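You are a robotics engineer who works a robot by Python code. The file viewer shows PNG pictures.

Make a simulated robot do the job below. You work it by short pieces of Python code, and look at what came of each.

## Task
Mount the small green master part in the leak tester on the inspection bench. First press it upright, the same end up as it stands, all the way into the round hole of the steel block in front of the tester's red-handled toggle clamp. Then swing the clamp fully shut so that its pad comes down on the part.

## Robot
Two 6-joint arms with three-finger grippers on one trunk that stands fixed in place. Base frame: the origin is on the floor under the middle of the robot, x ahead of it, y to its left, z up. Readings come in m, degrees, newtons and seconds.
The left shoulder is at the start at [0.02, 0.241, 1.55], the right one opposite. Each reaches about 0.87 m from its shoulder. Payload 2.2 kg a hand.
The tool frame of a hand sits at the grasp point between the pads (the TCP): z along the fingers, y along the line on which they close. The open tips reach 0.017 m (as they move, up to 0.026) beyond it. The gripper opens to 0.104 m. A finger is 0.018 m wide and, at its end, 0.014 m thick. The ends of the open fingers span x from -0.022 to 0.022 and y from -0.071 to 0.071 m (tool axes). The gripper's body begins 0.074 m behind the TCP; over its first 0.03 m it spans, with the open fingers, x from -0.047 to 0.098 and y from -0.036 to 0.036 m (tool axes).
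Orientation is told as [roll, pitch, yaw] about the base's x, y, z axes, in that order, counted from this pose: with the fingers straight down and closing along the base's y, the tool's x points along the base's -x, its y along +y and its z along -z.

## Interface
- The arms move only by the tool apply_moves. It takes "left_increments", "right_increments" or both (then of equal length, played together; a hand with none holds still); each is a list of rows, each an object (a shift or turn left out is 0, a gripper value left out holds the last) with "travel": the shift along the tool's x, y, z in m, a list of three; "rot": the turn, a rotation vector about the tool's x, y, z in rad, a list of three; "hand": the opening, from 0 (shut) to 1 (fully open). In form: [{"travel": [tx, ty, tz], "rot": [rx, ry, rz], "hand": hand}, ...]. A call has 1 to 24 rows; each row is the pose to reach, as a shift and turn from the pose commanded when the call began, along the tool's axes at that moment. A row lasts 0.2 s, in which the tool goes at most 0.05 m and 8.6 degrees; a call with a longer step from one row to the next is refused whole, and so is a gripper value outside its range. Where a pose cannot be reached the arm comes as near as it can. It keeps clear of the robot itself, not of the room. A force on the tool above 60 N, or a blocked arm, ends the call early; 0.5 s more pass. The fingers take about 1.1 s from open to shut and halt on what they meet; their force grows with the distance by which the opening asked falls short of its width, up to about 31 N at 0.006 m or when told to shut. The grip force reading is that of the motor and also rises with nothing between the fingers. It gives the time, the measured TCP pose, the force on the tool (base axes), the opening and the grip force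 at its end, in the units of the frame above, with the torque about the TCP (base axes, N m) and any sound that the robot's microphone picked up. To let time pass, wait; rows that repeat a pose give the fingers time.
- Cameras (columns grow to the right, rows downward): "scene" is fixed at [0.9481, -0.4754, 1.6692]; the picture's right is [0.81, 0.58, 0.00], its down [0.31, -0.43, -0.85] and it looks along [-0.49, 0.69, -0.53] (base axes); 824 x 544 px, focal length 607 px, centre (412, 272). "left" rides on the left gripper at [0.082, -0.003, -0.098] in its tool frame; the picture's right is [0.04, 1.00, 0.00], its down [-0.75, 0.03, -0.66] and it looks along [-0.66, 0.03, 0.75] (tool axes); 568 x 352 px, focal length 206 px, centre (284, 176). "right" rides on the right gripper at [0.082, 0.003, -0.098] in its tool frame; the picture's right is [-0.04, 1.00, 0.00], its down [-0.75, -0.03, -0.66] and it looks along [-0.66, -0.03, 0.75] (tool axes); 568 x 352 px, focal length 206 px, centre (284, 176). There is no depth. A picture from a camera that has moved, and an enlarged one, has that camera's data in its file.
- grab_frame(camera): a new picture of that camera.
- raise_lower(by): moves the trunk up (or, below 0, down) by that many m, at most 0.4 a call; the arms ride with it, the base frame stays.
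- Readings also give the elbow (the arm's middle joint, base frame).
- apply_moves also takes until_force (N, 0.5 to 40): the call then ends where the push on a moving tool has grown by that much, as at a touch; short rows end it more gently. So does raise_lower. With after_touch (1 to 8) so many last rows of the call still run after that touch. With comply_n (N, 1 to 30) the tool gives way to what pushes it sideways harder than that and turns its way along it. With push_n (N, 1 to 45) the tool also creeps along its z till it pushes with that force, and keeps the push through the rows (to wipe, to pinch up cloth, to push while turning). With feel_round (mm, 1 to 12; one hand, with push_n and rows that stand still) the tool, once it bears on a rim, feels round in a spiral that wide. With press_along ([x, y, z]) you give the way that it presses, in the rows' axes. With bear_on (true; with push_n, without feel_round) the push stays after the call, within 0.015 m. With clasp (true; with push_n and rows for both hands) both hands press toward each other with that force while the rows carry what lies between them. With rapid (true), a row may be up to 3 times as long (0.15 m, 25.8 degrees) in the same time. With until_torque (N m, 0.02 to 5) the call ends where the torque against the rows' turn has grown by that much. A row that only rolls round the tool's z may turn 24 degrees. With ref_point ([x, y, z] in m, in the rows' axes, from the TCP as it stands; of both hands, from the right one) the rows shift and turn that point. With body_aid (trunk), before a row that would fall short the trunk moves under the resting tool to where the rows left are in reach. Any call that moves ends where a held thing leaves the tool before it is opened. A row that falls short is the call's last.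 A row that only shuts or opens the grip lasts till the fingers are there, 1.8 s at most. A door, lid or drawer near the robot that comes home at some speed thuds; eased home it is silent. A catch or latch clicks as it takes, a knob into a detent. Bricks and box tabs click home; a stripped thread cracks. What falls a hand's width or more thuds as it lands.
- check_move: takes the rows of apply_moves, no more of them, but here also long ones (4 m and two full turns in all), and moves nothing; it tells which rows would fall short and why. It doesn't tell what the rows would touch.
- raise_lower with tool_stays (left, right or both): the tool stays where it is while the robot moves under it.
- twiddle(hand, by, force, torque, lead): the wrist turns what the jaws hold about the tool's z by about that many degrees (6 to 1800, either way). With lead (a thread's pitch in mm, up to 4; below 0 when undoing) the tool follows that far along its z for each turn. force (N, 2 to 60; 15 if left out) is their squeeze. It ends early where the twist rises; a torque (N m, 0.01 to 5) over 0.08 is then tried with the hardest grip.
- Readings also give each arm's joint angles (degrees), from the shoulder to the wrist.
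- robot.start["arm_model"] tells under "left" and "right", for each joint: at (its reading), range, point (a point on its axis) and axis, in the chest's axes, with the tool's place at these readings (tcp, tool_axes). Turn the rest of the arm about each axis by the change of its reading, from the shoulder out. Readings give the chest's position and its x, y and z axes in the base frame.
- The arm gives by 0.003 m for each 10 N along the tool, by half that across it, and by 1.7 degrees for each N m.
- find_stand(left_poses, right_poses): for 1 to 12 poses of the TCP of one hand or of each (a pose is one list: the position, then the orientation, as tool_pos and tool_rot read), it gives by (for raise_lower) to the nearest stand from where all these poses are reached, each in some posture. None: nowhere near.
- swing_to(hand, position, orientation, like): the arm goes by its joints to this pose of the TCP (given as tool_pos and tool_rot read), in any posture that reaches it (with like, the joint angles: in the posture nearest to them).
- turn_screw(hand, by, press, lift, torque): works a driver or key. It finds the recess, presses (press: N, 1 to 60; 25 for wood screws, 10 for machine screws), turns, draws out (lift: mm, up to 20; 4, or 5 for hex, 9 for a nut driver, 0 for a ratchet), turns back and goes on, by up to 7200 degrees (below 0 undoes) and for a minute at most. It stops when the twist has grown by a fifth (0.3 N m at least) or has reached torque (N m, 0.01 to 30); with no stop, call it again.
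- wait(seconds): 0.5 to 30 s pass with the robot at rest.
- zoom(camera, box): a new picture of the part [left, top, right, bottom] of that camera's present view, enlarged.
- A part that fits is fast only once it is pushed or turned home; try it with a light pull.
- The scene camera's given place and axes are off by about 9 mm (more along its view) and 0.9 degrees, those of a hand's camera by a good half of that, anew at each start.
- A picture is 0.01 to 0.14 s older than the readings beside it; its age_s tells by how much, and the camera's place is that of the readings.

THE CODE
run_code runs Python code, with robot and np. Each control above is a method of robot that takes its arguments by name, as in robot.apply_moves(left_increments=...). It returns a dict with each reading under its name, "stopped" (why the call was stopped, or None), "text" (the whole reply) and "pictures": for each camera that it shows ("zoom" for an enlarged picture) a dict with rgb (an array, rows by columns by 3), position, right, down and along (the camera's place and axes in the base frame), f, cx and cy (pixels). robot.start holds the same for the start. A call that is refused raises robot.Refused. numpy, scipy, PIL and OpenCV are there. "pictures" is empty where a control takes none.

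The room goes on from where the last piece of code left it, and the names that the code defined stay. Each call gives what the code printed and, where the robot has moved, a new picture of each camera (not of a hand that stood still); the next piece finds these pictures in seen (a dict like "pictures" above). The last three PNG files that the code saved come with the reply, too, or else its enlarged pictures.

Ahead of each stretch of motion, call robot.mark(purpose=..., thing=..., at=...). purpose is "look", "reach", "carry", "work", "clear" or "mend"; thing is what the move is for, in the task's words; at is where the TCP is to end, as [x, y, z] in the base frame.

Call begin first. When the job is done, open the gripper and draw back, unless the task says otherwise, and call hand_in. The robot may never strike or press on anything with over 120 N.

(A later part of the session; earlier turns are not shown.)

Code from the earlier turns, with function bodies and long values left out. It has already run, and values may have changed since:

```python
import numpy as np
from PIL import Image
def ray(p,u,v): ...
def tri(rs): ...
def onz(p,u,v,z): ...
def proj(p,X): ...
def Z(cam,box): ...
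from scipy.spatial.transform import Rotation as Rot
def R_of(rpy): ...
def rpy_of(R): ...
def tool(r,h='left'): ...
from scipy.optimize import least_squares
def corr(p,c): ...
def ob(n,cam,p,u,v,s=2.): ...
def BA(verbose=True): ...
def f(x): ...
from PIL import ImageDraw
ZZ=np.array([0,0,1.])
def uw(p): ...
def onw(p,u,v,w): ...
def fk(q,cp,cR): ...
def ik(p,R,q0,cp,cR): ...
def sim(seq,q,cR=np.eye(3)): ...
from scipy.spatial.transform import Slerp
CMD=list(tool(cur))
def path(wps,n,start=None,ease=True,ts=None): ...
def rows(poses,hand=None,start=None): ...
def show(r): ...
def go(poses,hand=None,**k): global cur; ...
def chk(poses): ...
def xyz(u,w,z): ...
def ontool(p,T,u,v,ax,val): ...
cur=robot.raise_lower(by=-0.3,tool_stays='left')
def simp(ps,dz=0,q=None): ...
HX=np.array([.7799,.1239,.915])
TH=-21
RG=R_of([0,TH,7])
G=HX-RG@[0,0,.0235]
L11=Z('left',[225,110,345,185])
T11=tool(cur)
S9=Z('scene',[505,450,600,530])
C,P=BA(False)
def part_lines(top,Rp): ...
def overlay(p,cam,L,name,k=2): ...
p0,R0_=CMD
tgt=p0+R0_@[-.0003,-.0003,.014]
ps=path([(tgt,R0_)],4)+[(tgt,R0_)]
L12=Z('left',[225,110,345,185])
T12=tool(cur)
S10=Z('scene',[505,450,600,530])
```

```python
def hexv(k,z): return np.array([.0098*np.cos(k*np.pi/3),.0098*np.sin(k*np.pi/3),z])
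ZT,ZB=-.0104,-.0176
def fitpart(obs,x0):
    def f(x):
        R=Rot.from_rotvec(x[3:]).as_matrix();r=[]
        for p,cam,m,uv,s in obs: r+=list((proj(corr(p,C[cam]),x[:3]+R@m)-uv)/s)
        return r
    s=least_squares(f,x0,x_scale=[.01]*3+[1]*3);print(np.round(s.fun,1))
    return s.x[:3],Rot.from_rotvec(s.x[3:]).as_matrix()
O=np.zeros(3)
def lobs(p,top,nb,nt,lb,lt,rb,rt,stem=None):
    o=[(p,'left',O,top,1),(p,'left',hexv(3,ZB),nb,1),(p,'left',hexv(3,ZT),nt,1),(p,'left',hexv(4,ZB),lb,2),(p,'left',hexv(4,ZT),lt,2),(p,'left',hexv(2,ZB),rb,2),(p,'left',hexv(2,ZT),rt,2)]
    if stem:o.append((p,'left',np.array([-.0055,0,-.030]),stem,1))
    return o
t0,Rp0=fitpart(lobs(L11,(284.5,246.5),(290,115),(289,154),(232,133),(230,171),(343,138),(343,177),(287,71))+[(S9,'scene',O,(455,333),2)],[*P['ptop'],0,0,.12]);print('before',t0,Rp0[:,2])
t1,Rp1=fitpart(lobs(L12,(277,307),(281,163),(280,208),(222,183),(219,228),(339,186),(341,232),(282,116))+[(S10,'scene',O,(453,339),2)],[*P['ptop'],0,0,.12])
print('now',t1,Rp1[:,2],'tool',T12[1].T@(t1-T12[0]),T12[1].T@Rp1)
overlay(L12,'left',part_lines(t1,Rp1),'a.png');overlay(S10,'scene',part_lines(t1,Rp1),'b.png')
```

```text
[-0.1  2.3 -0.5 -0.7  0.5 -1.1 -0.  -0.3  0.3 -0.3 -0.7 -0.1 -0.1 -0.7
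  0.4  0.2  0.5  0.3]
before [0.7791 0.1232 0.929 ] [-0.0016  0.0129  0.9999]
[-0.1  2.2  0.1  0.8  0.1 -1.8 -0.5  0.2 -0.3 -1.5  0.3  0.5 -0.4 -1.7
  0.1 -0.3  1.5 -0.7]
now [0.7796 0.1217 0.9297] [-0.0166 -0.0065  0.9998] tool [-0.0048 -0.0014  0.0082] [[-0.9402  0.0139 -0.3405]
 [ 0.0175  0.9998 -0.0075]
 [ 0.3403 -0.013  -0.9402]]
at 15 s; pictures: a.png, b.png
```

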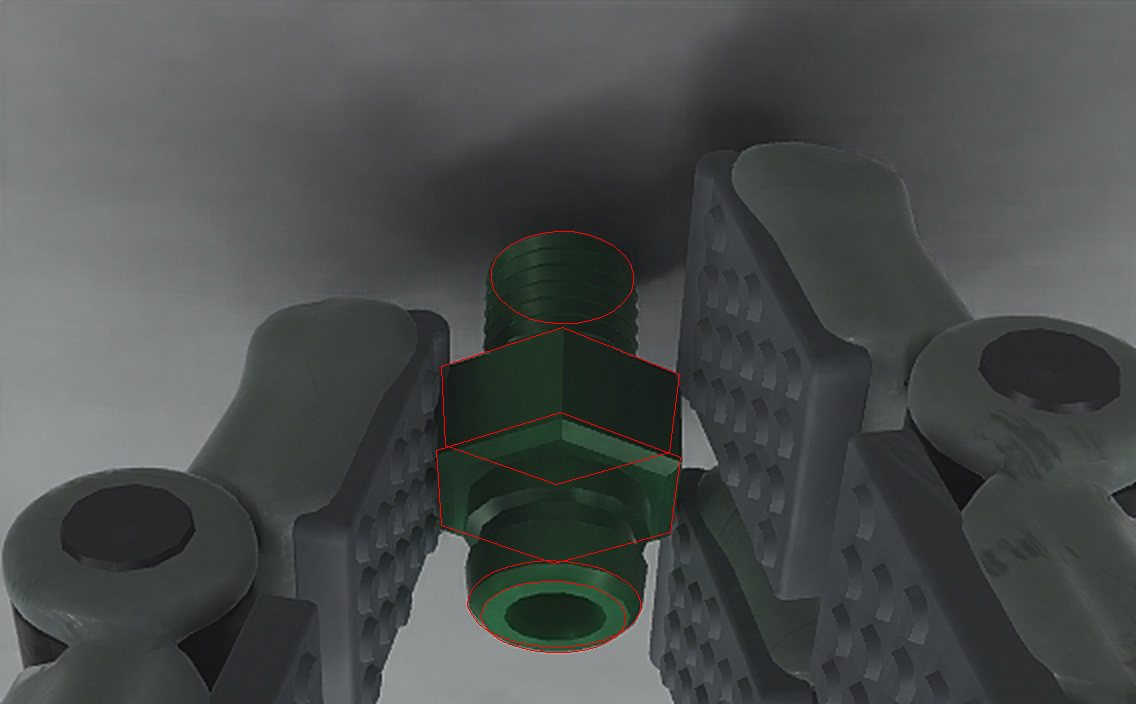

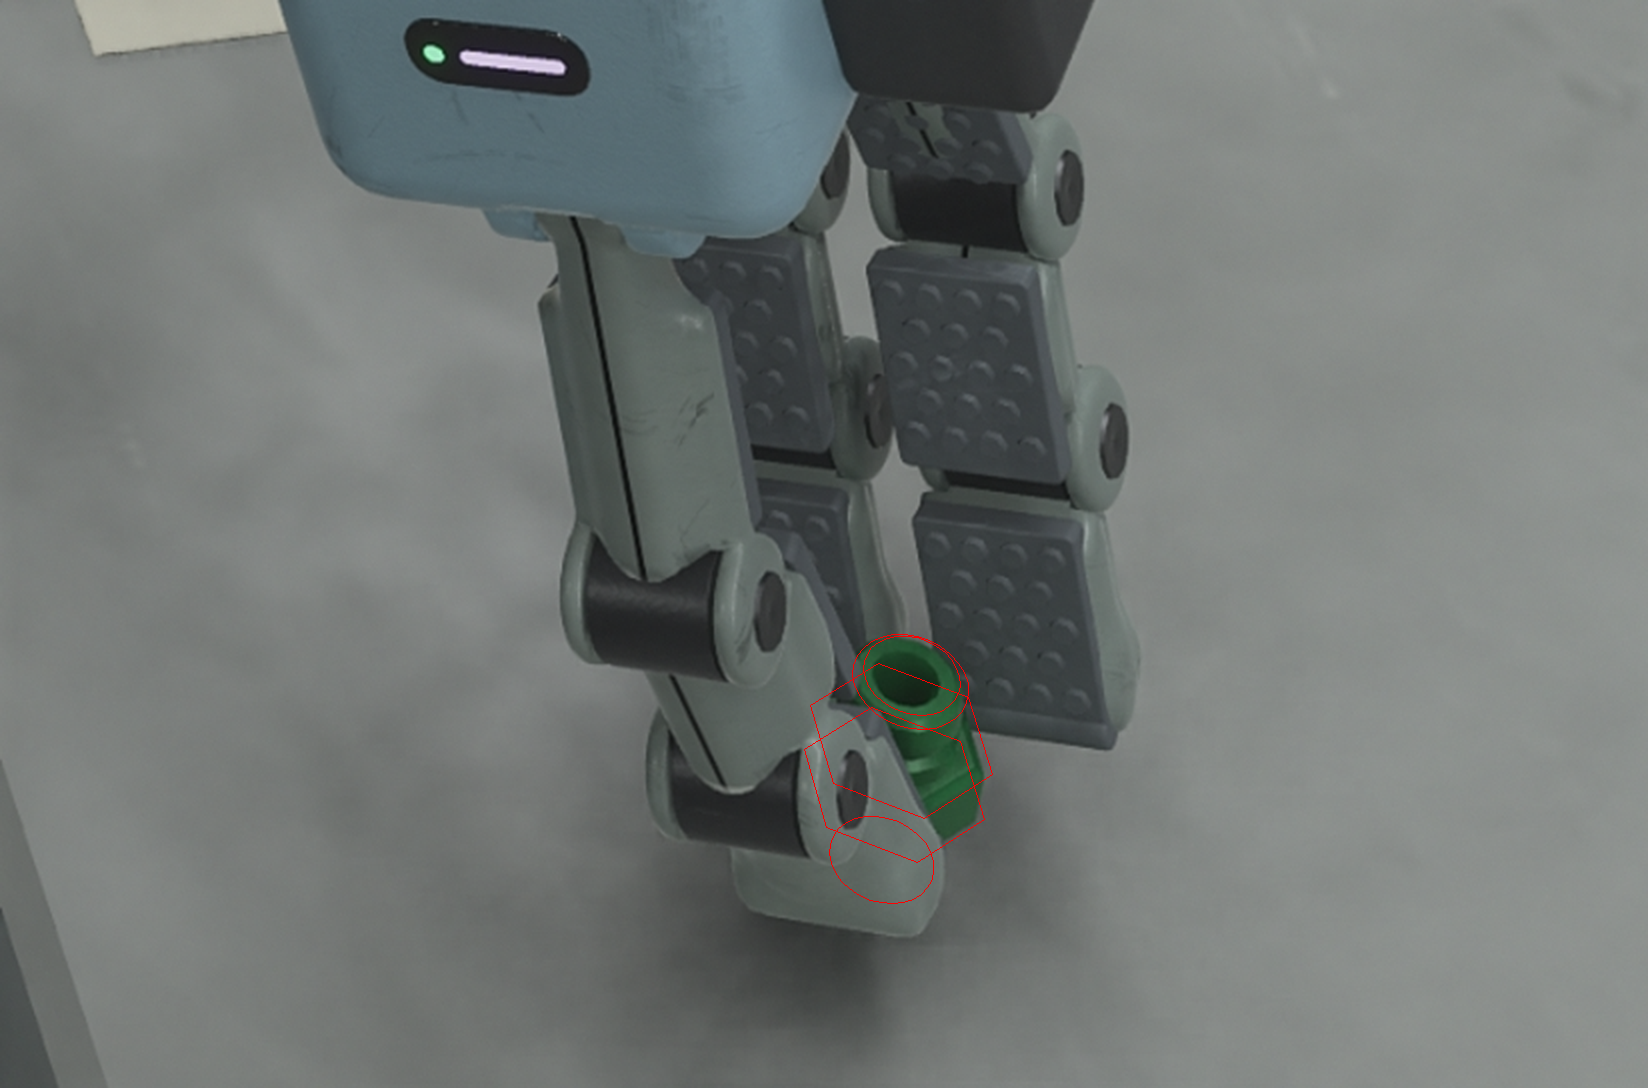

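```python
PT=T12[1].T@(t1-T12[0]);PR=T12[1].T@Rp1
p0,R0_=CMD
ps=path([(p0+[-.006,0,.022],R0_),(np.array([.70,.145,.98]),R_of([0,-25,10]))],7)
chk(ps);q=simp(ps)
Hh=P['hole'];print(uw(Hh))
for dz in(-.2,-.15):
    sim([(dz,ps[-1][0],[0,-25,10]),(dz,xyz(.60,-.15,1.01),[0,-22,28]),(dz,xyz(.68,.07,1.02),[0,-20,43]),(dz,xyz(.755,.11,1.0),[0,-20,45]),(dz,xyz(.763,.11,.98),[0,0,45]),(dz,xyz(.763,.11,1.05),[0,-10,45]),(dz,xyz(.89,.11,1.15),[0,-60,45]),(dz,xyz(.89,.11,1.15),[0,-90,45]),(dz,xyz(.76,.11,1.10),[0,-45,45]),(dz,xyz(.71,.11,.99),[0,0,45])],q)
```

```text
every row is in reach
1.08 [0.77  0.122 0.946] [ -0. -21.   7.] [ 90. -12.   0.  29.  -8. -91.  17.] 0.0 elbow uw [ 0.4  -0.16  1.06] wrist [ 0.57 -0.41  1.14]
1.08 [0.766 0.122 0.958] [ -0. -21.   8.] [ 90. -12.   0.  32.  -8. -94.  17.] 0.0 elbow uw [ 0.4  -0.16  1.06] wrist [ 0.57 -0.41  1.16]
1.08 [0.758 0.124 0.966] [ -0. -22.   8.] [ 87. -12.   0.  40. -10. -98.  17.] 0.0 elbow uw [ 0.4  -0.16  1.04] wrist [ 0.56 -0.4   1.16]
1.08 [0.745 0.128 0.973] [ -0. -23.   9.] [  83.  -13.    0.   49.  -11. -102.   16.] 0.0 elbow uw [ 0.39 -0.16  1.02] wrist [ 0.55 -0.39  1.17]
1.08 [0.729 0.134 0.977] [ -0. -24.   9.] [  79.  -13.    0.   58.  -13. -106.   15.] 0.0 elbow uw [ 0.39 -0.15  1.  ] wrist [ 0.54 -0.37  1.17]
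1.08 [0.713 0.14  0.98 ] [ -0. -24.  10.] [  76.  -13.    0.   65.  -14. -110.   13.] 0.0 elbow uw [ 0.38 -0.15  0.98] wrist [ 0.53 -0.35  1.17]
1.08 [0.7   0.145 0.98 ] [  0. -25.  10.] [  74.  -14.    0.   71.  -16. -112.   12.] 0.0 elbow uw [ 0.38 -0.15  0.96] wrist [ 0.52 -0.34  1.17]
[0.7627 0.11   0.9487]
1.35 [0.7   0.145 0.98 ] [  0 -25  10] [ 49. -11.   0.  49. -15. -75.  18.] 0.0 elbow uw [ 0.33 -0.09  1.15] wrist [ 0.52 -0.34  1.17]
1.35 [0.53  0.318 1.01 ] [  0 -22  28] [  23.    7.    0.  102.   -3. -106.   25.] 0.0 elbow uw [0.33 0.07 1.05] wrist [ 0.52 -0.13  1.21]
1.35 [0.431 0.53  1.02 ] [  0 -20  43] [  5.  56.   0. 105.  42. -92.  54.] 0.0 elbow uw [0.42 0.32 1.16] wrist [0.61 0.07 1.22]
1.35 [0.456 0.612 1.   ] [  0 -20  45] [ 12.  55.   0.  87.  41. -85.  42.] 0.0 elbow uw [0.43 0.31 1.16] wrist [0.68 0.11 1.2 ]
1.35 [0.462 0.617 0.98 ] [ 0  0 45] [  32.   46.    0.   61.   38. -100.   24.] 0.0 elbow uw [0.47 0.22 1.16] wrist [0.76 0.11 1.19]
1.35 [0.462 0.617 1.05 ] [  0 -10  45] [  25.   53.    0.   79.   44. -100.   34.] 0.0 elbow uw [0.46 0.27 1.18] wrist [0.73 0.11 1.26]
1.35 [0.552 0.707 1.15 ] [  0 -60  45] [ 20.  56.   0.  84.  15. -61.  45.] 0.0 elbow uw [0.45 0.29 1.18] wrist [0.71 0.11 1.26]
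1.35 [0.552 0.707 1.15 ] [  0 -90  45] [  9.  51.   0.  84. -34. -40.  82.] 0.0 elbow uw [0.42 0.3  1.14] wrist [0.68 0.11 1.15]
1.35 [0.46  0.615 1.1  ] [  0 -45  45] [ -7.  77.   0. 108.  34. -69.  71.] 0.0 elbow uw [0.44 0.38 1.27] wrist [0.61 0.11 1.25]
1.35 [0.424 0.58  0.99 ] [ 0  0 45] [  18.   52.    0.   80.   50. -102.   37.] 0.0 elbow uw [0.44 0.28 1.16] wrist [0.71 0.11 1.2 ]
1.4 [0.7   0.145 0.98 ] [  0 -25  10] [ 50. -11.   0.  39. -15. -66.  20.] 0.0 elbow uw [ 0.34 -0.09  1.21] wrist [ 0.52 -0.34  1.17]
1.4 [0.53  0.318 1.01 ] [  0 -22  28] [ 20.   7.   0.  98.  -3. -98.  26.] 0.0 elbow uw [0.32 0.08 1.09] wrist [ 0.52 -0.13  1.21]
1.4 [0.431 0.53  1.02 ] [  0 -20  43] [  3.  50.   0. 101.  36. -87.  51.] 0.0 elbow uw [0.4  0.31 1.18] wrist [0.61 0.07 1.22]
1.4 [0.456 0.612 1.   ] [  0 -20  45] [ 10.  50.   0.  82.  37. -80.  40.] 0.0 elbow uw [0.42 0.29 1.19] wrist [0.68 0.11 1.2 ]
1.4 [0.462 0.617 0.98 ] [ 0  0 45] [ 31.  43.   0.  54.  36. -93.  22.] 0.0 elbow uw [0.46 0.21 1.2 ] wrist [0.76 0.11 1.19]
1.4 [0.462 0.617 1.05 ] [  0 -10  45] [ 22.  51.   0.  75.  42. -94.  33.] 0.0 elbow uw [0.45 0.26 1.21] wrist [0.73 0.11 1.26]
1.4 [0.552 0.707 1.15 ] [  0 -60  45] [ 17.  53.   0.  81.  11. -55.  47.] 0.0 elbow uw [0.44 0.28 1.21] wrist [0.71 0.11 1.26]
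1.4 [0.552 0.707 1.15 ] [  0 -90  45] [ 10.  46.   0.  77. -44. -36.  89.] 0.0 elbow uw [0.41 0.28 1.17] wrist [0.68 0.11 1.15]
1.4 [0.46  0.615 1.1  ] [  0 -45  45] [ -5.  66.   0. 105.  25. -69.  66.] 0.0 elbow uw [0.42 0.37 1.26] wrist [0.61 0.11 1.25]
1.4 [0.424 0.58  0.99 ] [ 0  0 45] [ 17.  48.   0.  75.  46. -96.  34.] 0.0 elbow uw [0.43 0.27 1.19] wrist [0.71 0.11 1.2 ]
at 15 s; pictures: scene
```

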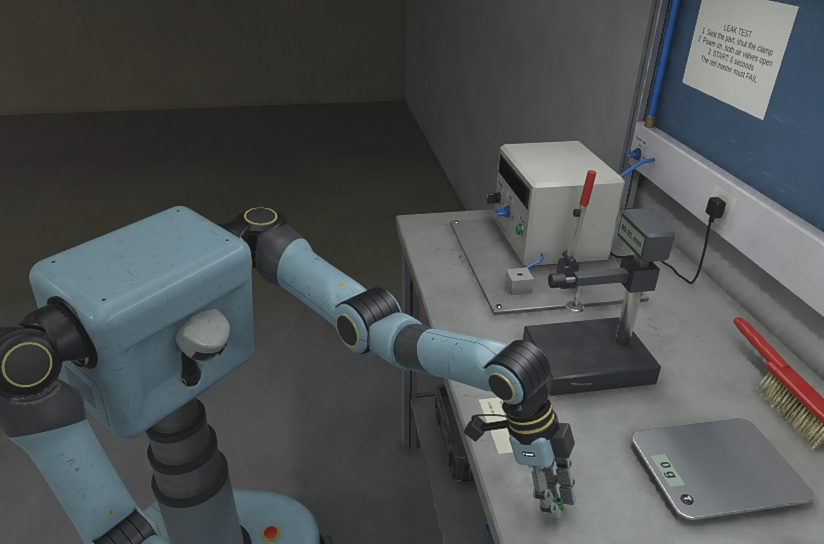

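```python
robot.mark(purpose='carry',thing='green master part',at=[0.456,0.612,0.981])
ps=path([(p0+[-.006,0,.02],R0_),(np.array([.705,.145,.975]),R_of([0,-25,10]))],7)
go(ps)
if not cur['stopped'] and cur['left_gripper_width']>.015:
    cur=robot.raise_lower(by=0.28,tool_stays='left');show(cur);CMD[:]=tool(cur)
L13=Z('left',[225,110,345,185])
```

```text
time_s: 17.0
left_tool_pos: [0.7052, 0.1449, 0.9755]
left_tool_rot: [0.3, -25.2, 9.6]
left_contact_force: [-0.3, -0.8, 0.3]
left_wrist_torque: [0.02, 0.04, 0.0]
left_gripper_width: 0.018
left_grip_force: 30.7
left_joint angles: [73.6, -13.5, 0.0, 69.7, -15.6, -110.9, 12.0]
left_elbow: [0.374, 0.1593, 0.9638]
left joints allow a turn about the tool's z of: [180.0, -160.0]
trunk travel left (down, up): [-0.27, 0.472]
chest position: [0.0378, 0.0002, 1.0782]
chest axes: [[0.9897, 0.0, -0.1435], [0.0, 1.0, 0.0001], [0.1435, -0.0001, 0.9897]]
aim [0.705 0.145 0.975] [  0. -25.  10.]
time_s: 21.8
left_tool_pos: [0.7044, 0.1446, 0.9754]
left_tool_rot: [0.3, -25.2, 9.6]
left_contact_force: [0.5, 0.5, 0.4]
left_wrist_torque: [0.02, 0.01, 0.0]
left_gripper_width: 0.018
left_grip_force: 30.6
left_joint angles: [50.5, -11.0, 0.0, 45.6, -15.1, -72.1, 18.3]
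left_elbow: [0.3, 0.1761, 1.1639]
trunk travel left (down, up): [-0.55, 0.192]
chest position: [0.0034, -0.0001, 1.3572]
chest axes: [[0.9999, 0.0, -0.0106], [0.0, 1.0, 0.0], [0.0106, 0.0, 0.9999]]
at 22 s; pictures: scene, right, left, 190_zoom.png
```

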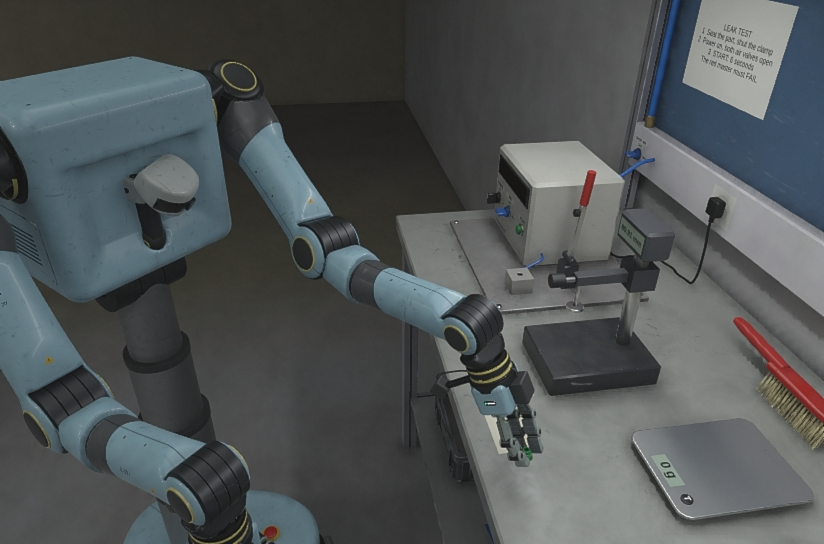

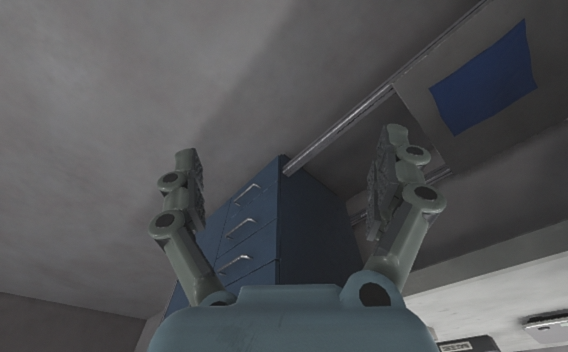

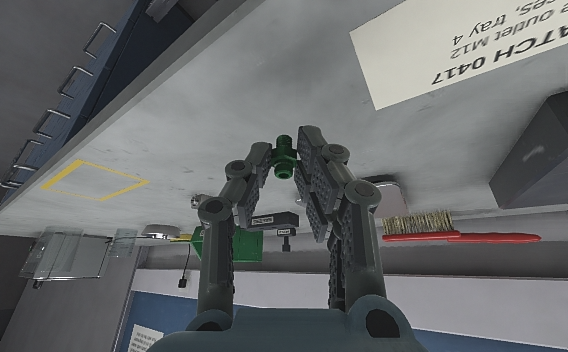

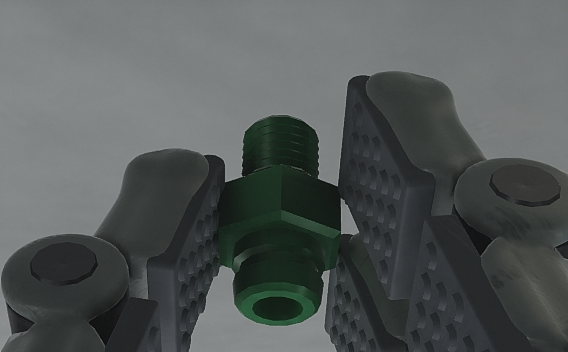

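```python
PB=PT+PR@[0,0,-.030]
def upright(R,ax):
    a=R@ax;v=np.cross(a,ZZ);return Rot.from_rotvec(v/np.linalg.norm(v)*np.arcsin(np.linalg.norm(v))).as_matrix()@R
AXT=np.array([-.350,0,-.9367])
RI=upright(R_of([0,-20,45]),AXT)
tgt=Hh+[0,0,.022]-RI@PB
robot.mark(purpose='carry',thing='green master part',at=(tgt-[0,0,.026]).tolist())
ps=path([(xyz(.612,-.15,1.0),R_of([0,-23,26])),(xyz(.675,.045,1.018),R_of([0,-21,40])),(tgt,RI)],19)
chk(ps)
go(ps)
L14=Z('left',[215,70,355,185]);T14=tool(cur)
S11=Z('scene',[485,235,565,300])
```

```text
every row is in reach
time_s: 26.2
left_tool_pos: [0.4539, 0.6127, 1.0059]
left_tool_rot: [0.0, -20.4, 44.9]
left_contact_force: [0.1, 0.4, 0.1]
left_wrist_torque: [0.0, 0.02, -0.02]
left_gripper_width: 0.018
left_grip_force: 30.7
left_joint angles: [10.6, 55.8, 0.0, 87.8, 41.6, -83.6, 42.8]
left_elbow: [0.0856, 0.5256, 1.1748]
left joints allow a turn about the tool's z of: [210.0, -130.0]
trunk travel left (down, up): [-0.55, 0.192]
chest position: [0.0031, 0.0001, 1.3572]
chest axes: [[0.9999, 0.0, -0.0104], [0.0, 1.0, -0.0001], [0.0104, 0.0001, 0.9999]]
aim [0.4553 0.6125 1.0067] [ -0.     -20.4883  45.    ]
at 26 s; pictures: scene, left, 194_zoom.png, 195_zoom.png
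```

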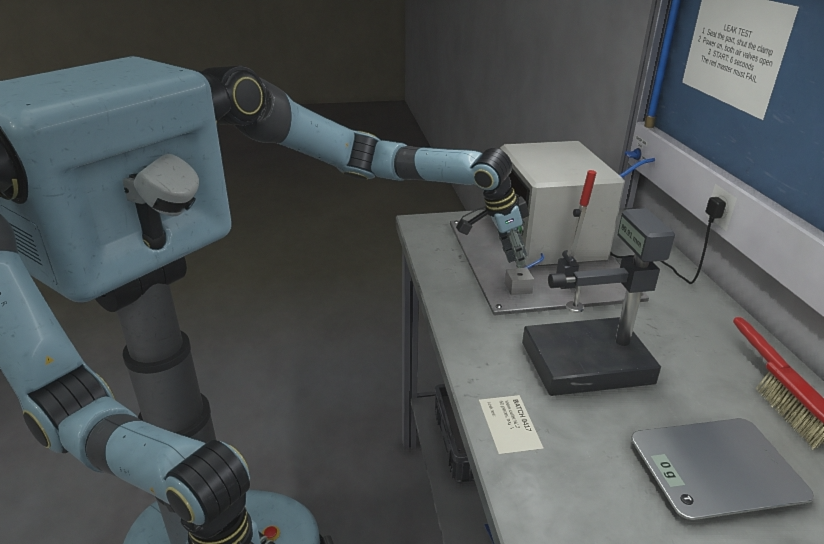

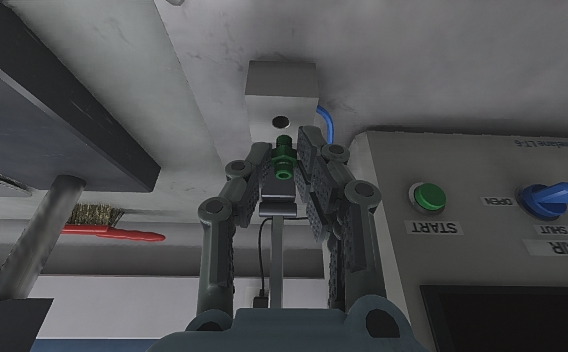

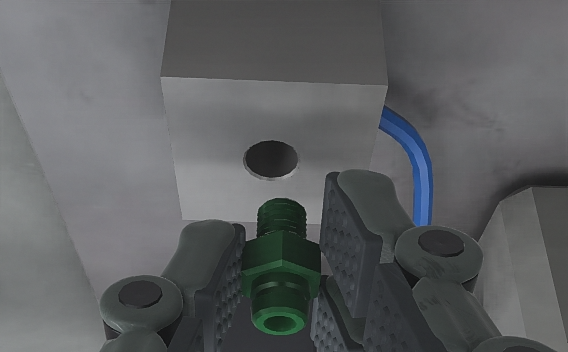

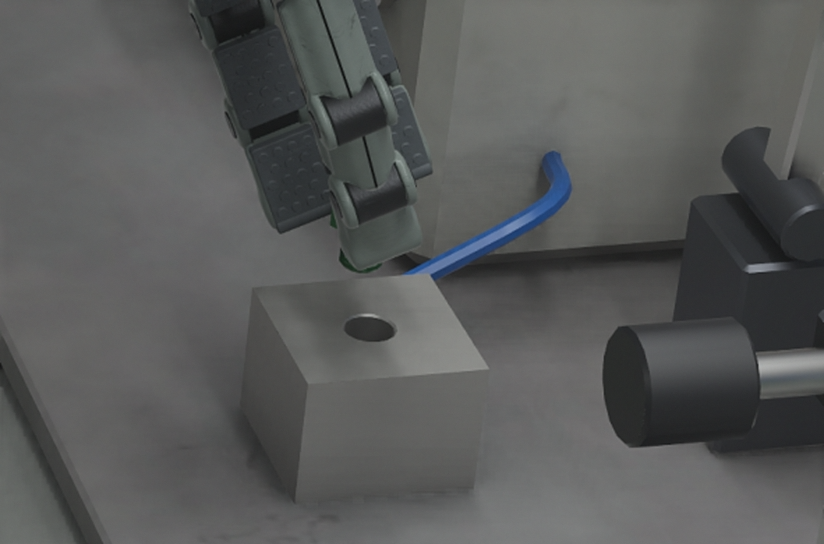

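```python
ob('hole','left',L14,271,160,1);ob('b4','left',L14,160,76.5,1.5);ob('b1','left',L14,387.5,85,1.5);ob('b3','left',L14,181.5,220,1.5)
C,P=BA(False);print(C);print(P['hole'])
l14=corr(L14,C['left']);s11=corr(S11,C['scene'])
h,e=tri([ray(l14,271,160),ray(s11,370.5,327)]);print('hole',h,uw(h),e)
def conv(a,b,uv): return ((np.array(uv)-(a['cx'],a['cy']))/a['f']*b['f']+(b['cx'],b['cy']))
pts=[conv(L12,L14,x) for x in [(277,307),(281,163),(280,208),(222,183),(219,228),(339,186),(341,232),(282,115)]]
t2,Rp2=fitpart(lobs(L14,*pts)+[(S11,'scene',np.array([0,0,-.030]),(361,260),1)],[*(T14[0]+T14[1]@PT),0,0,.78])
b2=t2+Rp2@[0,0,-.03]
print('stem fit',uw(b2),uw(Rp2[:,2]),'stem pred',uw(T14[0]+T14[1]@PB))
print('hole dia',np.linalg.norm(onz(l14,243,160,h[2])-onz(l14,299.5,161,h[2])))
def circ(c,r): return [c+[r*np.cos(a),r*np.sin(a),0] for a in np.linspace(0,2*np.pi,30)]
LL=part_lines(T14[0]+T14[1]@PT,T14[1]@PR)+[circ(h,.007)]
overlay(S11,'scene',LL,'a.png');Image.open('a.png').crop((500,350,1000,800)).resize((1000,900)).save('a.png');overlay(L14,'left',LL,'b.png')
L15=Z('left',[200,170,360,315]);Image.fromarray(L15['rgb']).save('c.png')
```

```text
{'scene': array([-0.004 , -0.0019,  0.0124,  0.0152,  0.0009, -0.0034]), 'left': array([ 0.0005, -0.0007,  0.0009,  0.0067,  0.0005,  0.0013]), 'right': array([-0.0016, -0.0015, -0.0064, -0.0004,  0.0047,  0.0004])}
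[0.4624 0.6179 0.9522]
hole [0.4625 0.6179 0.9524] [0.7639 0.1099 0.9524] [0.00014117306531953212, 0.00014117306531942283]
Traceback (most recent call last):
  File "code28", line 8, in <module>
    t2,Rp2=fitpart(lobs(L14,*pts)+[(S11,'scene',np.array([0,0,-.030]),(361,260),1)],[*(T14[0]+T14[1]@PT),0,0,.78])
                   ~~~~^^^^^^^^^^
  File "code24", line 14, in lobs
    if stem:o.append((p,'left',np.array([-.0055,0,-.030]),stem,1))
       ^^^^
ValueError: The truth value of an array with more than one element is ambiguous. Use a.any() or a.all()
at 26 s; pictures: none, as the robot has not moved
```

```python
pts=[tuple(x) for x in pts]
t2,Rp2=fitpart(lobs(L14,*pts)+[(S11,'scene',np.array([0,0,-.030]),(361,260),1)],[*(T14[0]+T14[1]@PT),0,0,.78])
b2=t2+Rp2@[0,0,-.03]
print('stem fit',uw(b2),uw(Rp2[:,2]),'stem pred',uw(T14[0]+T14[1]@PB),'in tool',T14[1].T@(b2-T14[0]),PB)
print('hole dia',np.linalg.norm(onz(l14,243,160,h[2])-onz(l14,299.5,161,h[2])),'blk',np.linalg.norm(onz(l14,160,76.5,h[2])-onz(l14,387.5,85,h[2])))
fc,e=tri([ray(l14,325,173),ray(s11,278,233)]);print('corner',uw(fc),e,T14[1].T@(fc-T14[0]))
def circ(c,r): return [c+[r*np.cos(a),r*np.sin(a),0] for a in np.linspace(0,2*np.pi,30)]
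LL=part_lines(t2,Rp2)+[circ(h,.007)]
overlay(S11,'scene',LL,'a.png');Image.open('a.png').crop((500,350,1000,800)).resize((1000,900)).save('a.png');overlay(L14,'left',LL,'b.png')
L15=Z('left',[200,170,360,315]);Image.fromarray(L15['rgb']).save('c.png')
```

```text
[ 0.1  1.3  0.1  0.7 -0.  -0.8 -0.2  0.1 -0.1 -0.9  0.2  0.2 -0.3 -1.1
  0.2 -0.1 -0.   0.3]
stem fit [0.7604 0.1129 0.972 ] [ 0.0022 -0.0099  0.9999] stem pred [0.7618 0.1111 0.9699] in tool [0.006  0.0006 0.0339] [ 0.0054 -0.0012  0.0364]
hole dia 0.01446247450672952 blk 0.05037501943415777
corner [0.7395 0.1207 0.978 ] [0.0002649778687572847, 0.0002649778687573391] [0.0235 0.0084 0.021 ]
at 26 s; pictures: a.png, b.png, c.png
```

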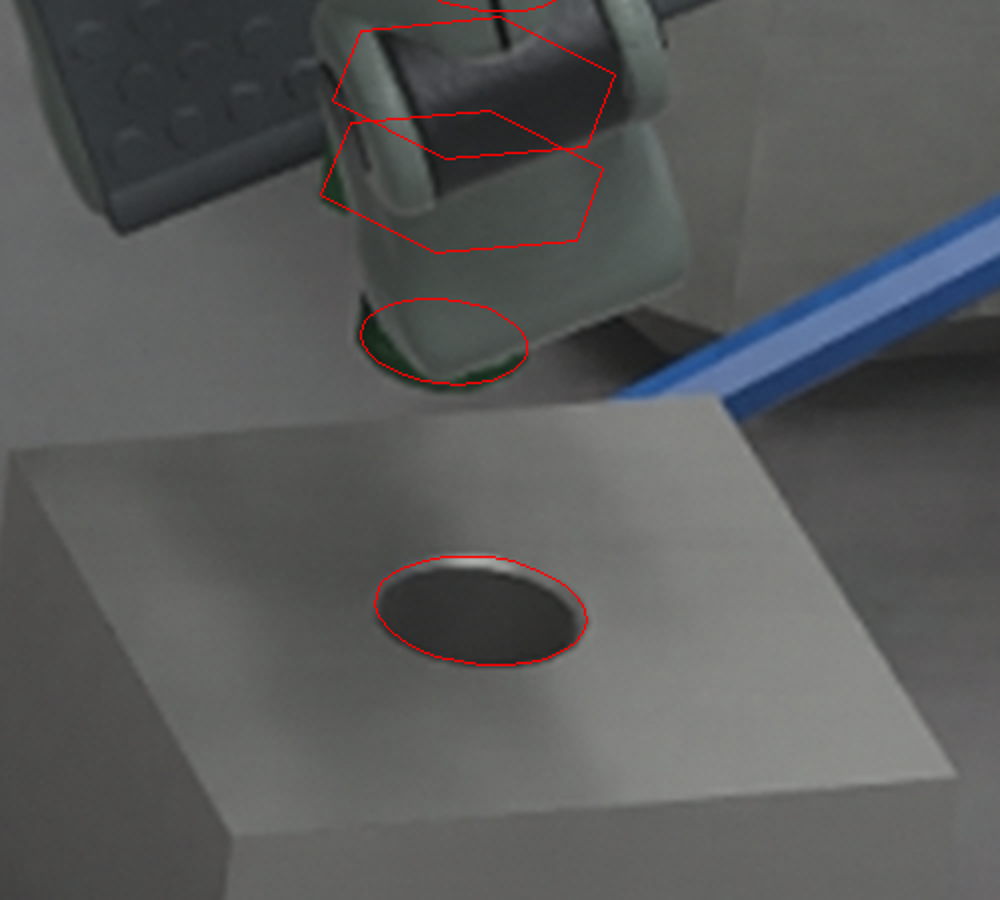

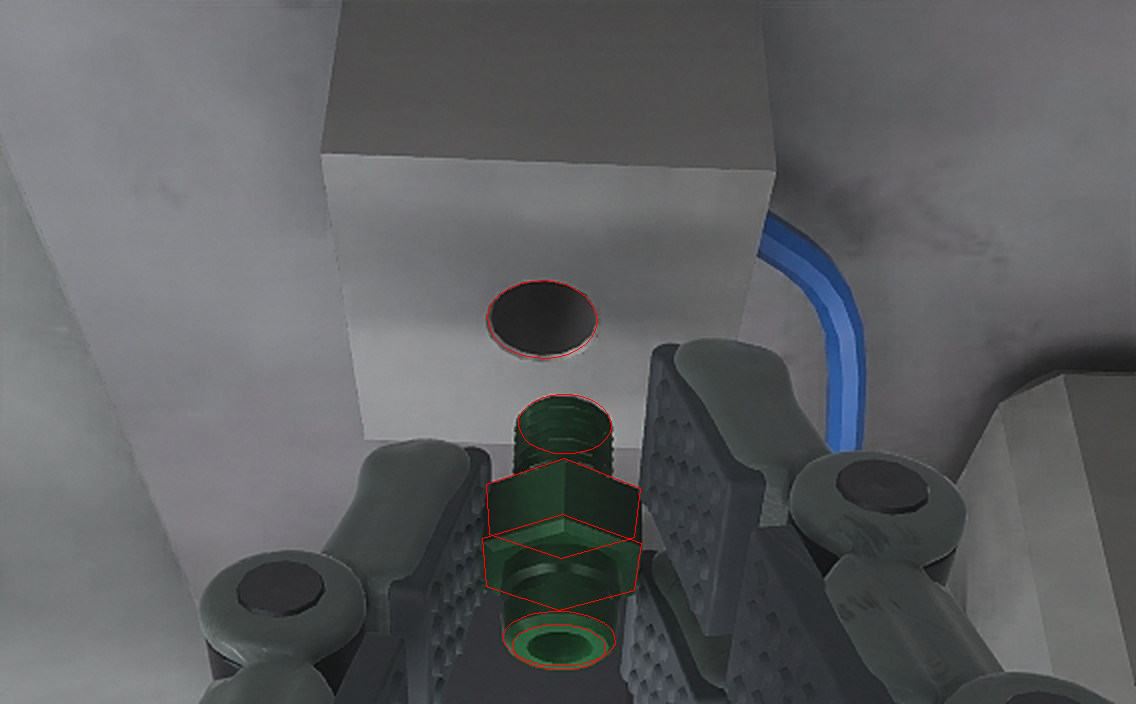

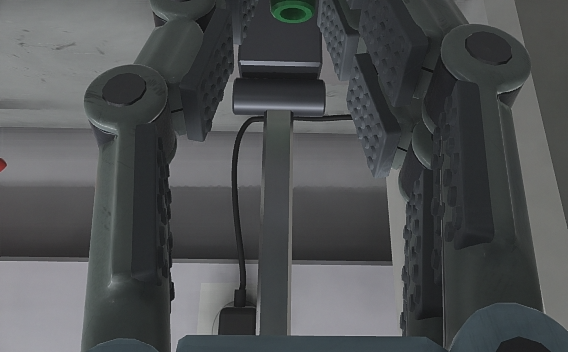

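```python
p0,R0_=CMD
d=h-b2+[0,0,.0035]
robot.mark(purpose='carry',thing='green master part',at=(p0+d).tolist())
go(path([(p0+d,R0_)],4))
L16=Z('left',[215,70,355,185]);T16=tool(cur)
S12=Z('scene',[485,235,565,300])
```

```text
time_s: 27.4
left_tool_pos: [0.4588, 0.6142, 0.9901]
left_tool_rot: [0.0, -20.4, 45.0]
left_contact_force: [0.1, 0.7, 0.0]
left_wrist_torque: [-0.01, -0.03, 0.03]
left_gripper_width: 0.018
left_grip_force: 30.8
left_joint angles: [11.9, 53.0, 0.0, 85.1, 39.0, -82.8, 40.9]
left_elbow: [0.095, 0.5165, 1.1581]
left joints allow a turn about the tool's z of: [210.0, -130.0]
trunk travel left (down, up): [-0.55, 0.192]
chest position: [0.0032, 0.0003, 1.3572]
chest axes: [[0.9999, 0.0, -0.0105], [0.0, 1.0, -0.0002], [0.0105, 0.0002, 0.9999]]
aim [0.4585 0.6131 0.9898] [ -0.  -20.4  44.9]
at 27 s; pictures: scene, left, 199_zoom.png, 200_zoom.png
```

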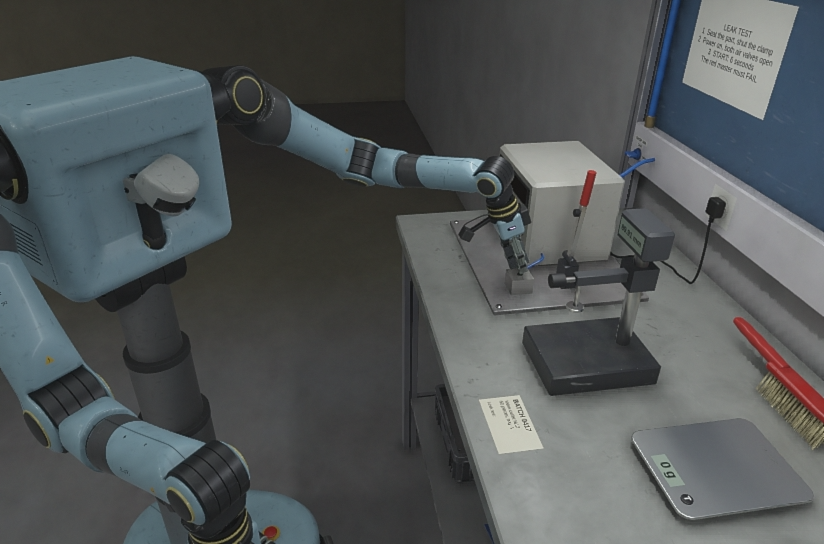

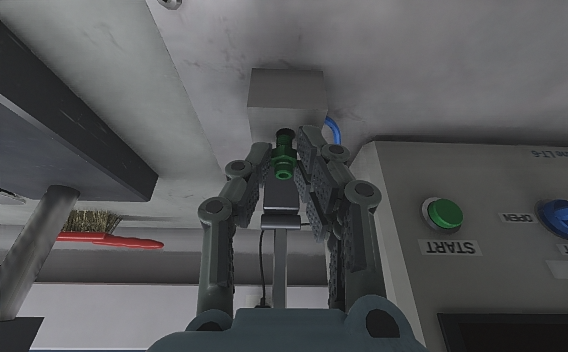

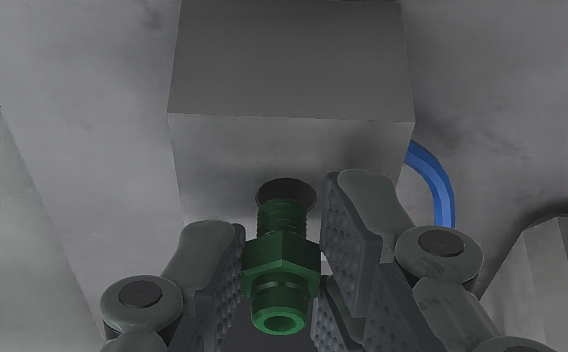

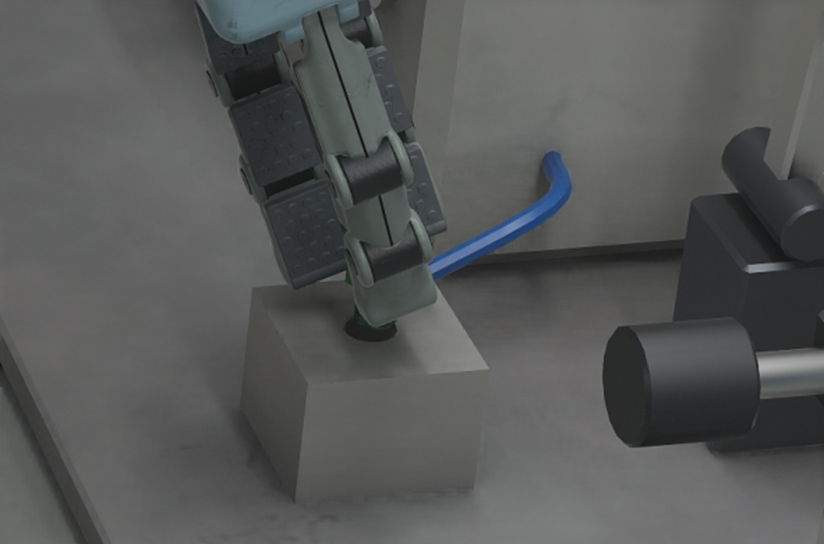

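```python
import cv2
def shift(a,b,box,sr=90):
    x0,y0,x1,y1=box;A=cv2.cvtColor(a['rgb'],cv2.COLOR_RGB2GRAY);Bq=cv2.cvtColor(b['rgb'],cv2.COLOR_RGB2GRAY)
    k=4;t=cv2.resize(A[y0:y1,x0:x1],None,fx=k,fy=k,interpolation=cv2.INTER_CUBIC)
    X0,Y0=max(0,x0-sr),max(0,y0-sr)
    s=cv2.resize(Bq[Y0:y1+sr,X0:x1+sr],None,fx=k,fy=k,interpolation=cv2.INTER_CUBIC)
    m=cv2.matchTemplate(s,t,cv2.TM_CCOEFF_NORMED);_,v,_,l=cv2.minMaxLoc(m)
    return np.array([X0+l[0]/k-x0,Y0+l[1]/k-y0]),v
sh,v=shift(S11,S12,(300,80,400,215));print(sh,v)
l16=corr(L16,C['left'])
h16,e=tri([ray(l16,286.5,196.5),ray(s11,370.5,327)]);print('hole',uw(h16),e)
b16,e=tri([ray(l16,*proj(l14,b2)),ray(s11,*(np.array([361,261])+sh))]);print('stem',uw(b16),e,uw(h16-b16))
for a,b,c in (((167,112.5),(160,76.5),(308,384)),((415,121.5),(387.5,85),(253,288))):
    print(uw(tri([ray(l16,*a),ray(s11,*c)])[0]),uw(tri([ray(l14,*b),ray(s11,*c)])[0]))
def bright(p,box,name,k=6,g=.6):
    a=(255*(p['rgb']/255.)**g).astype('uint8');im=Image.fromarray(a).crop(box);im.resize((im.width*k,im.height*k),Image.LANCZOS).save(name)
bright(L16,(220,160,350,270),'a.png');bright(S12,(310,270,440,360),'b.png')
```

```text
[15.75 58.5 ] 0.9719526767730713
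hole [0.7638 0.1096 0.9525] [0.00018727811233457012, 0.0001872781123348779]
stem [0.7652 0.1087 0.9557] [0.00023781120262878082, 0.00023781120262886447] [-0.0014  0.001  -0.0032]
[0.7388 0.0846 0.9529] [0.7388 0.0849 0.9526]
[0.7389 0.1344 0.9527] [0.7392 0.1353 0.952 ]
at 27 s; pictures: a.png, b.png
```

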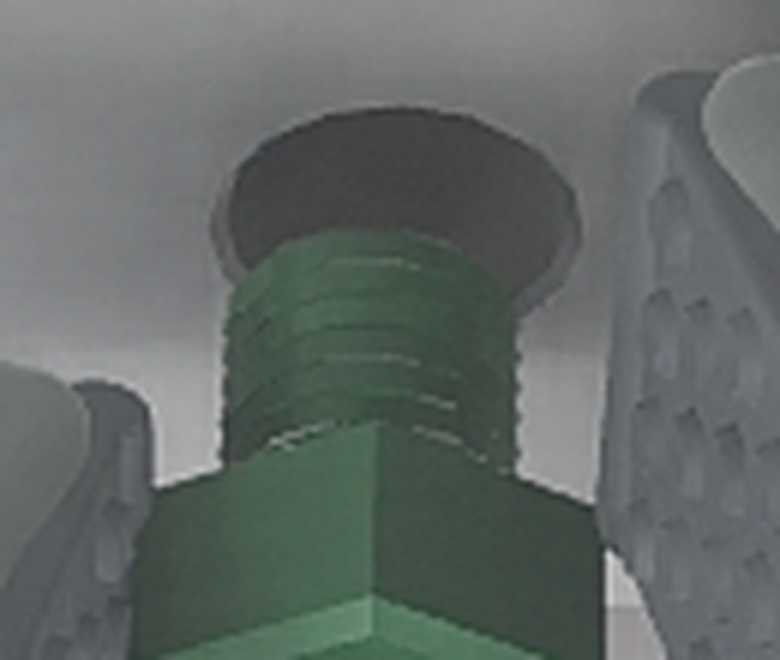

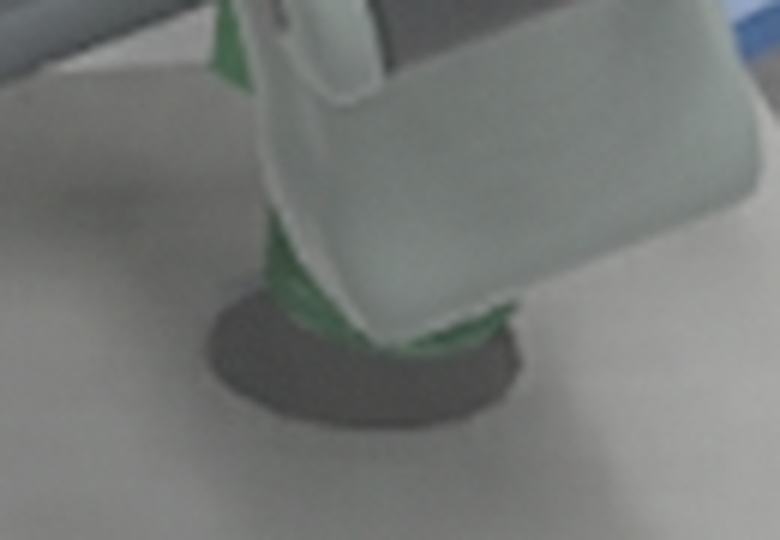

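```python
p0,R0_=CMD
lat=xyz(-.0012,.0009,0)
ps=[(p0+lat+[0,0,-z],R0_) for z in(.001,.0025,.004,.0055,.007,.008)]
robot.mark(purpose='carry',thing='green master part',at=ps[-1][0].tolist())
go(ps,until_force=5)
L17=Z('left',[215,70,355,185]);T17=tool(cur)
S13=Z('scene',[485,235,565,300])
print(uw(T17[0]-T16[0]))
bright(L17,(200,150,390,345),'a.png',4);bright(S13,(260,250,460,380),'b.png',4)
```

```text
time_s: 28.8
left_tool_pos: [0.4583, 0.6135, 0.9821]
left_tool_rot: [0.0, -20.4, 44.9]
left_contact_force: [0.9, 0.6, 2.3]
left_wrist_torque: [0.05, -0.01, -0.01]
left_gripper_width: 0.018
left_grip_force: 30.1
left_joint angles: [11.3, 52.6, 0.0, 84.8, 38.6, -81.8, 40.8]
left_elbow: [0.092, 0.5154, 1.1605]
left joints allow a turn about the tool's z of: [210.0, -130.0]
trunk travel left (down, up): [-0.55, 0.192]
chest position: [0.0033, 0.0002, 1.3573]
chest axes: [[0.9999, 0.0, -0.0105], [0.0, 1.0, -0.0002], [0.0105, 0.0002, 0.9999]]
aim [0.4573 0.614  0.9821] [  0.  -20.4  45. ]
[-0.0008 -0.0001 -0.008 ]
at 29 s; pictures: scene, left, a.png, b.png
```

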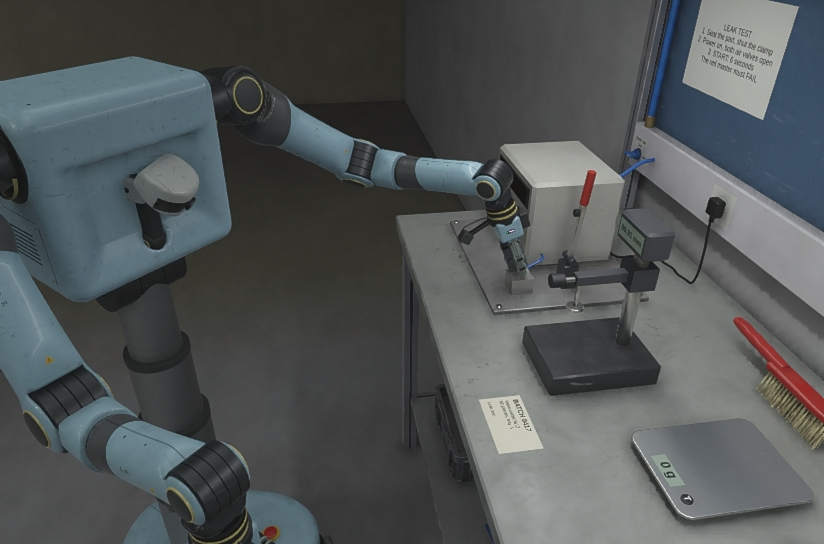

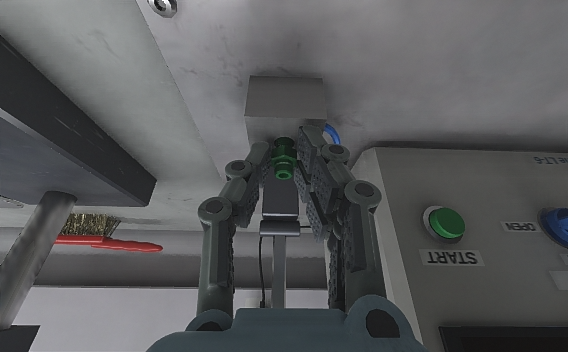

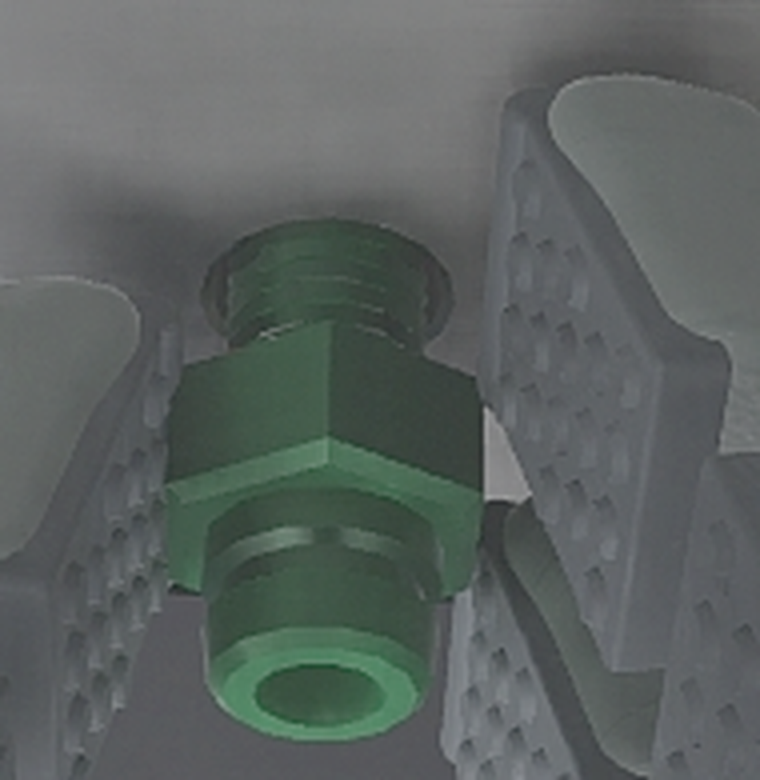

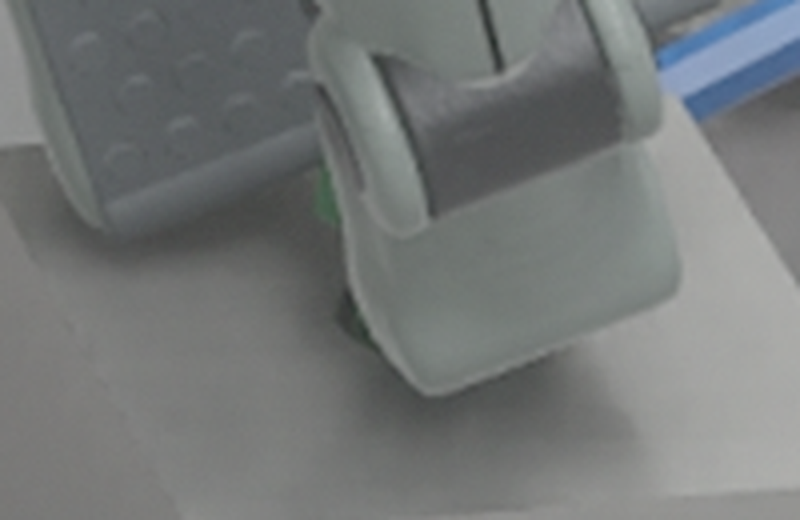

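```python
p0,R0_=CMD
HXT=np.array([0,0,.0212]);hc=p0+R0_@HXT
RV=R_of([0,0,45])
sl=Slerp([0,1],Rot.from_matrix([R0_,RV]))
ps=[(p0,R0_)]
for t in(.15,.38,.62,.85,1):
    R=sl(t).as_matrix();ps.append((hc-R@HXT+[0,0,.0028*t],R))
robot.mark(purpose='reach',thing='green master part',at=ps[-1][0].tolist())
go(ps,hand=.25)
L18=Z('left',[215,70,355,185]);T18=tool(cur)
S14=Z('scene',[485,235,565,300])
```

```text
time_s: 30.7
left_tool_pos: [0.4624, 0.6188, 0.9844]
left_tool_rot: [-0.4, 0.1, 44.9]
left_contact_force: [0.6, 0.1, -1.0]
left_wrist_torque: [-0.02, -0.01, 0.01]
left_gripper_width: 0.0262
left_grip_force: 0.0
left_joint angles: [32.2, 45.9, 0.0, 60.2, 38.6, -99.3, 23.8]
left_elbow: [0.1722, 0.4863, 1.1724]
left joints allow a turn about the tool's z of: [190.0, -140.0]
trunk travel left (down, up): [-0.55, 0.192]
chest position: [0.003, 0.0003, 1.3572]
chest axes: [[0.9999, 0.0, -0.0103], [0.0, 1.0, -0.0002], [0.0103, 0.0002, 0.9999]]
aim [0.4635 0.6187 0.9862] [-0.  0. 45.]
at 31 s; pictures: scene, left, 207_zoom.png, 208_zoom.png
```

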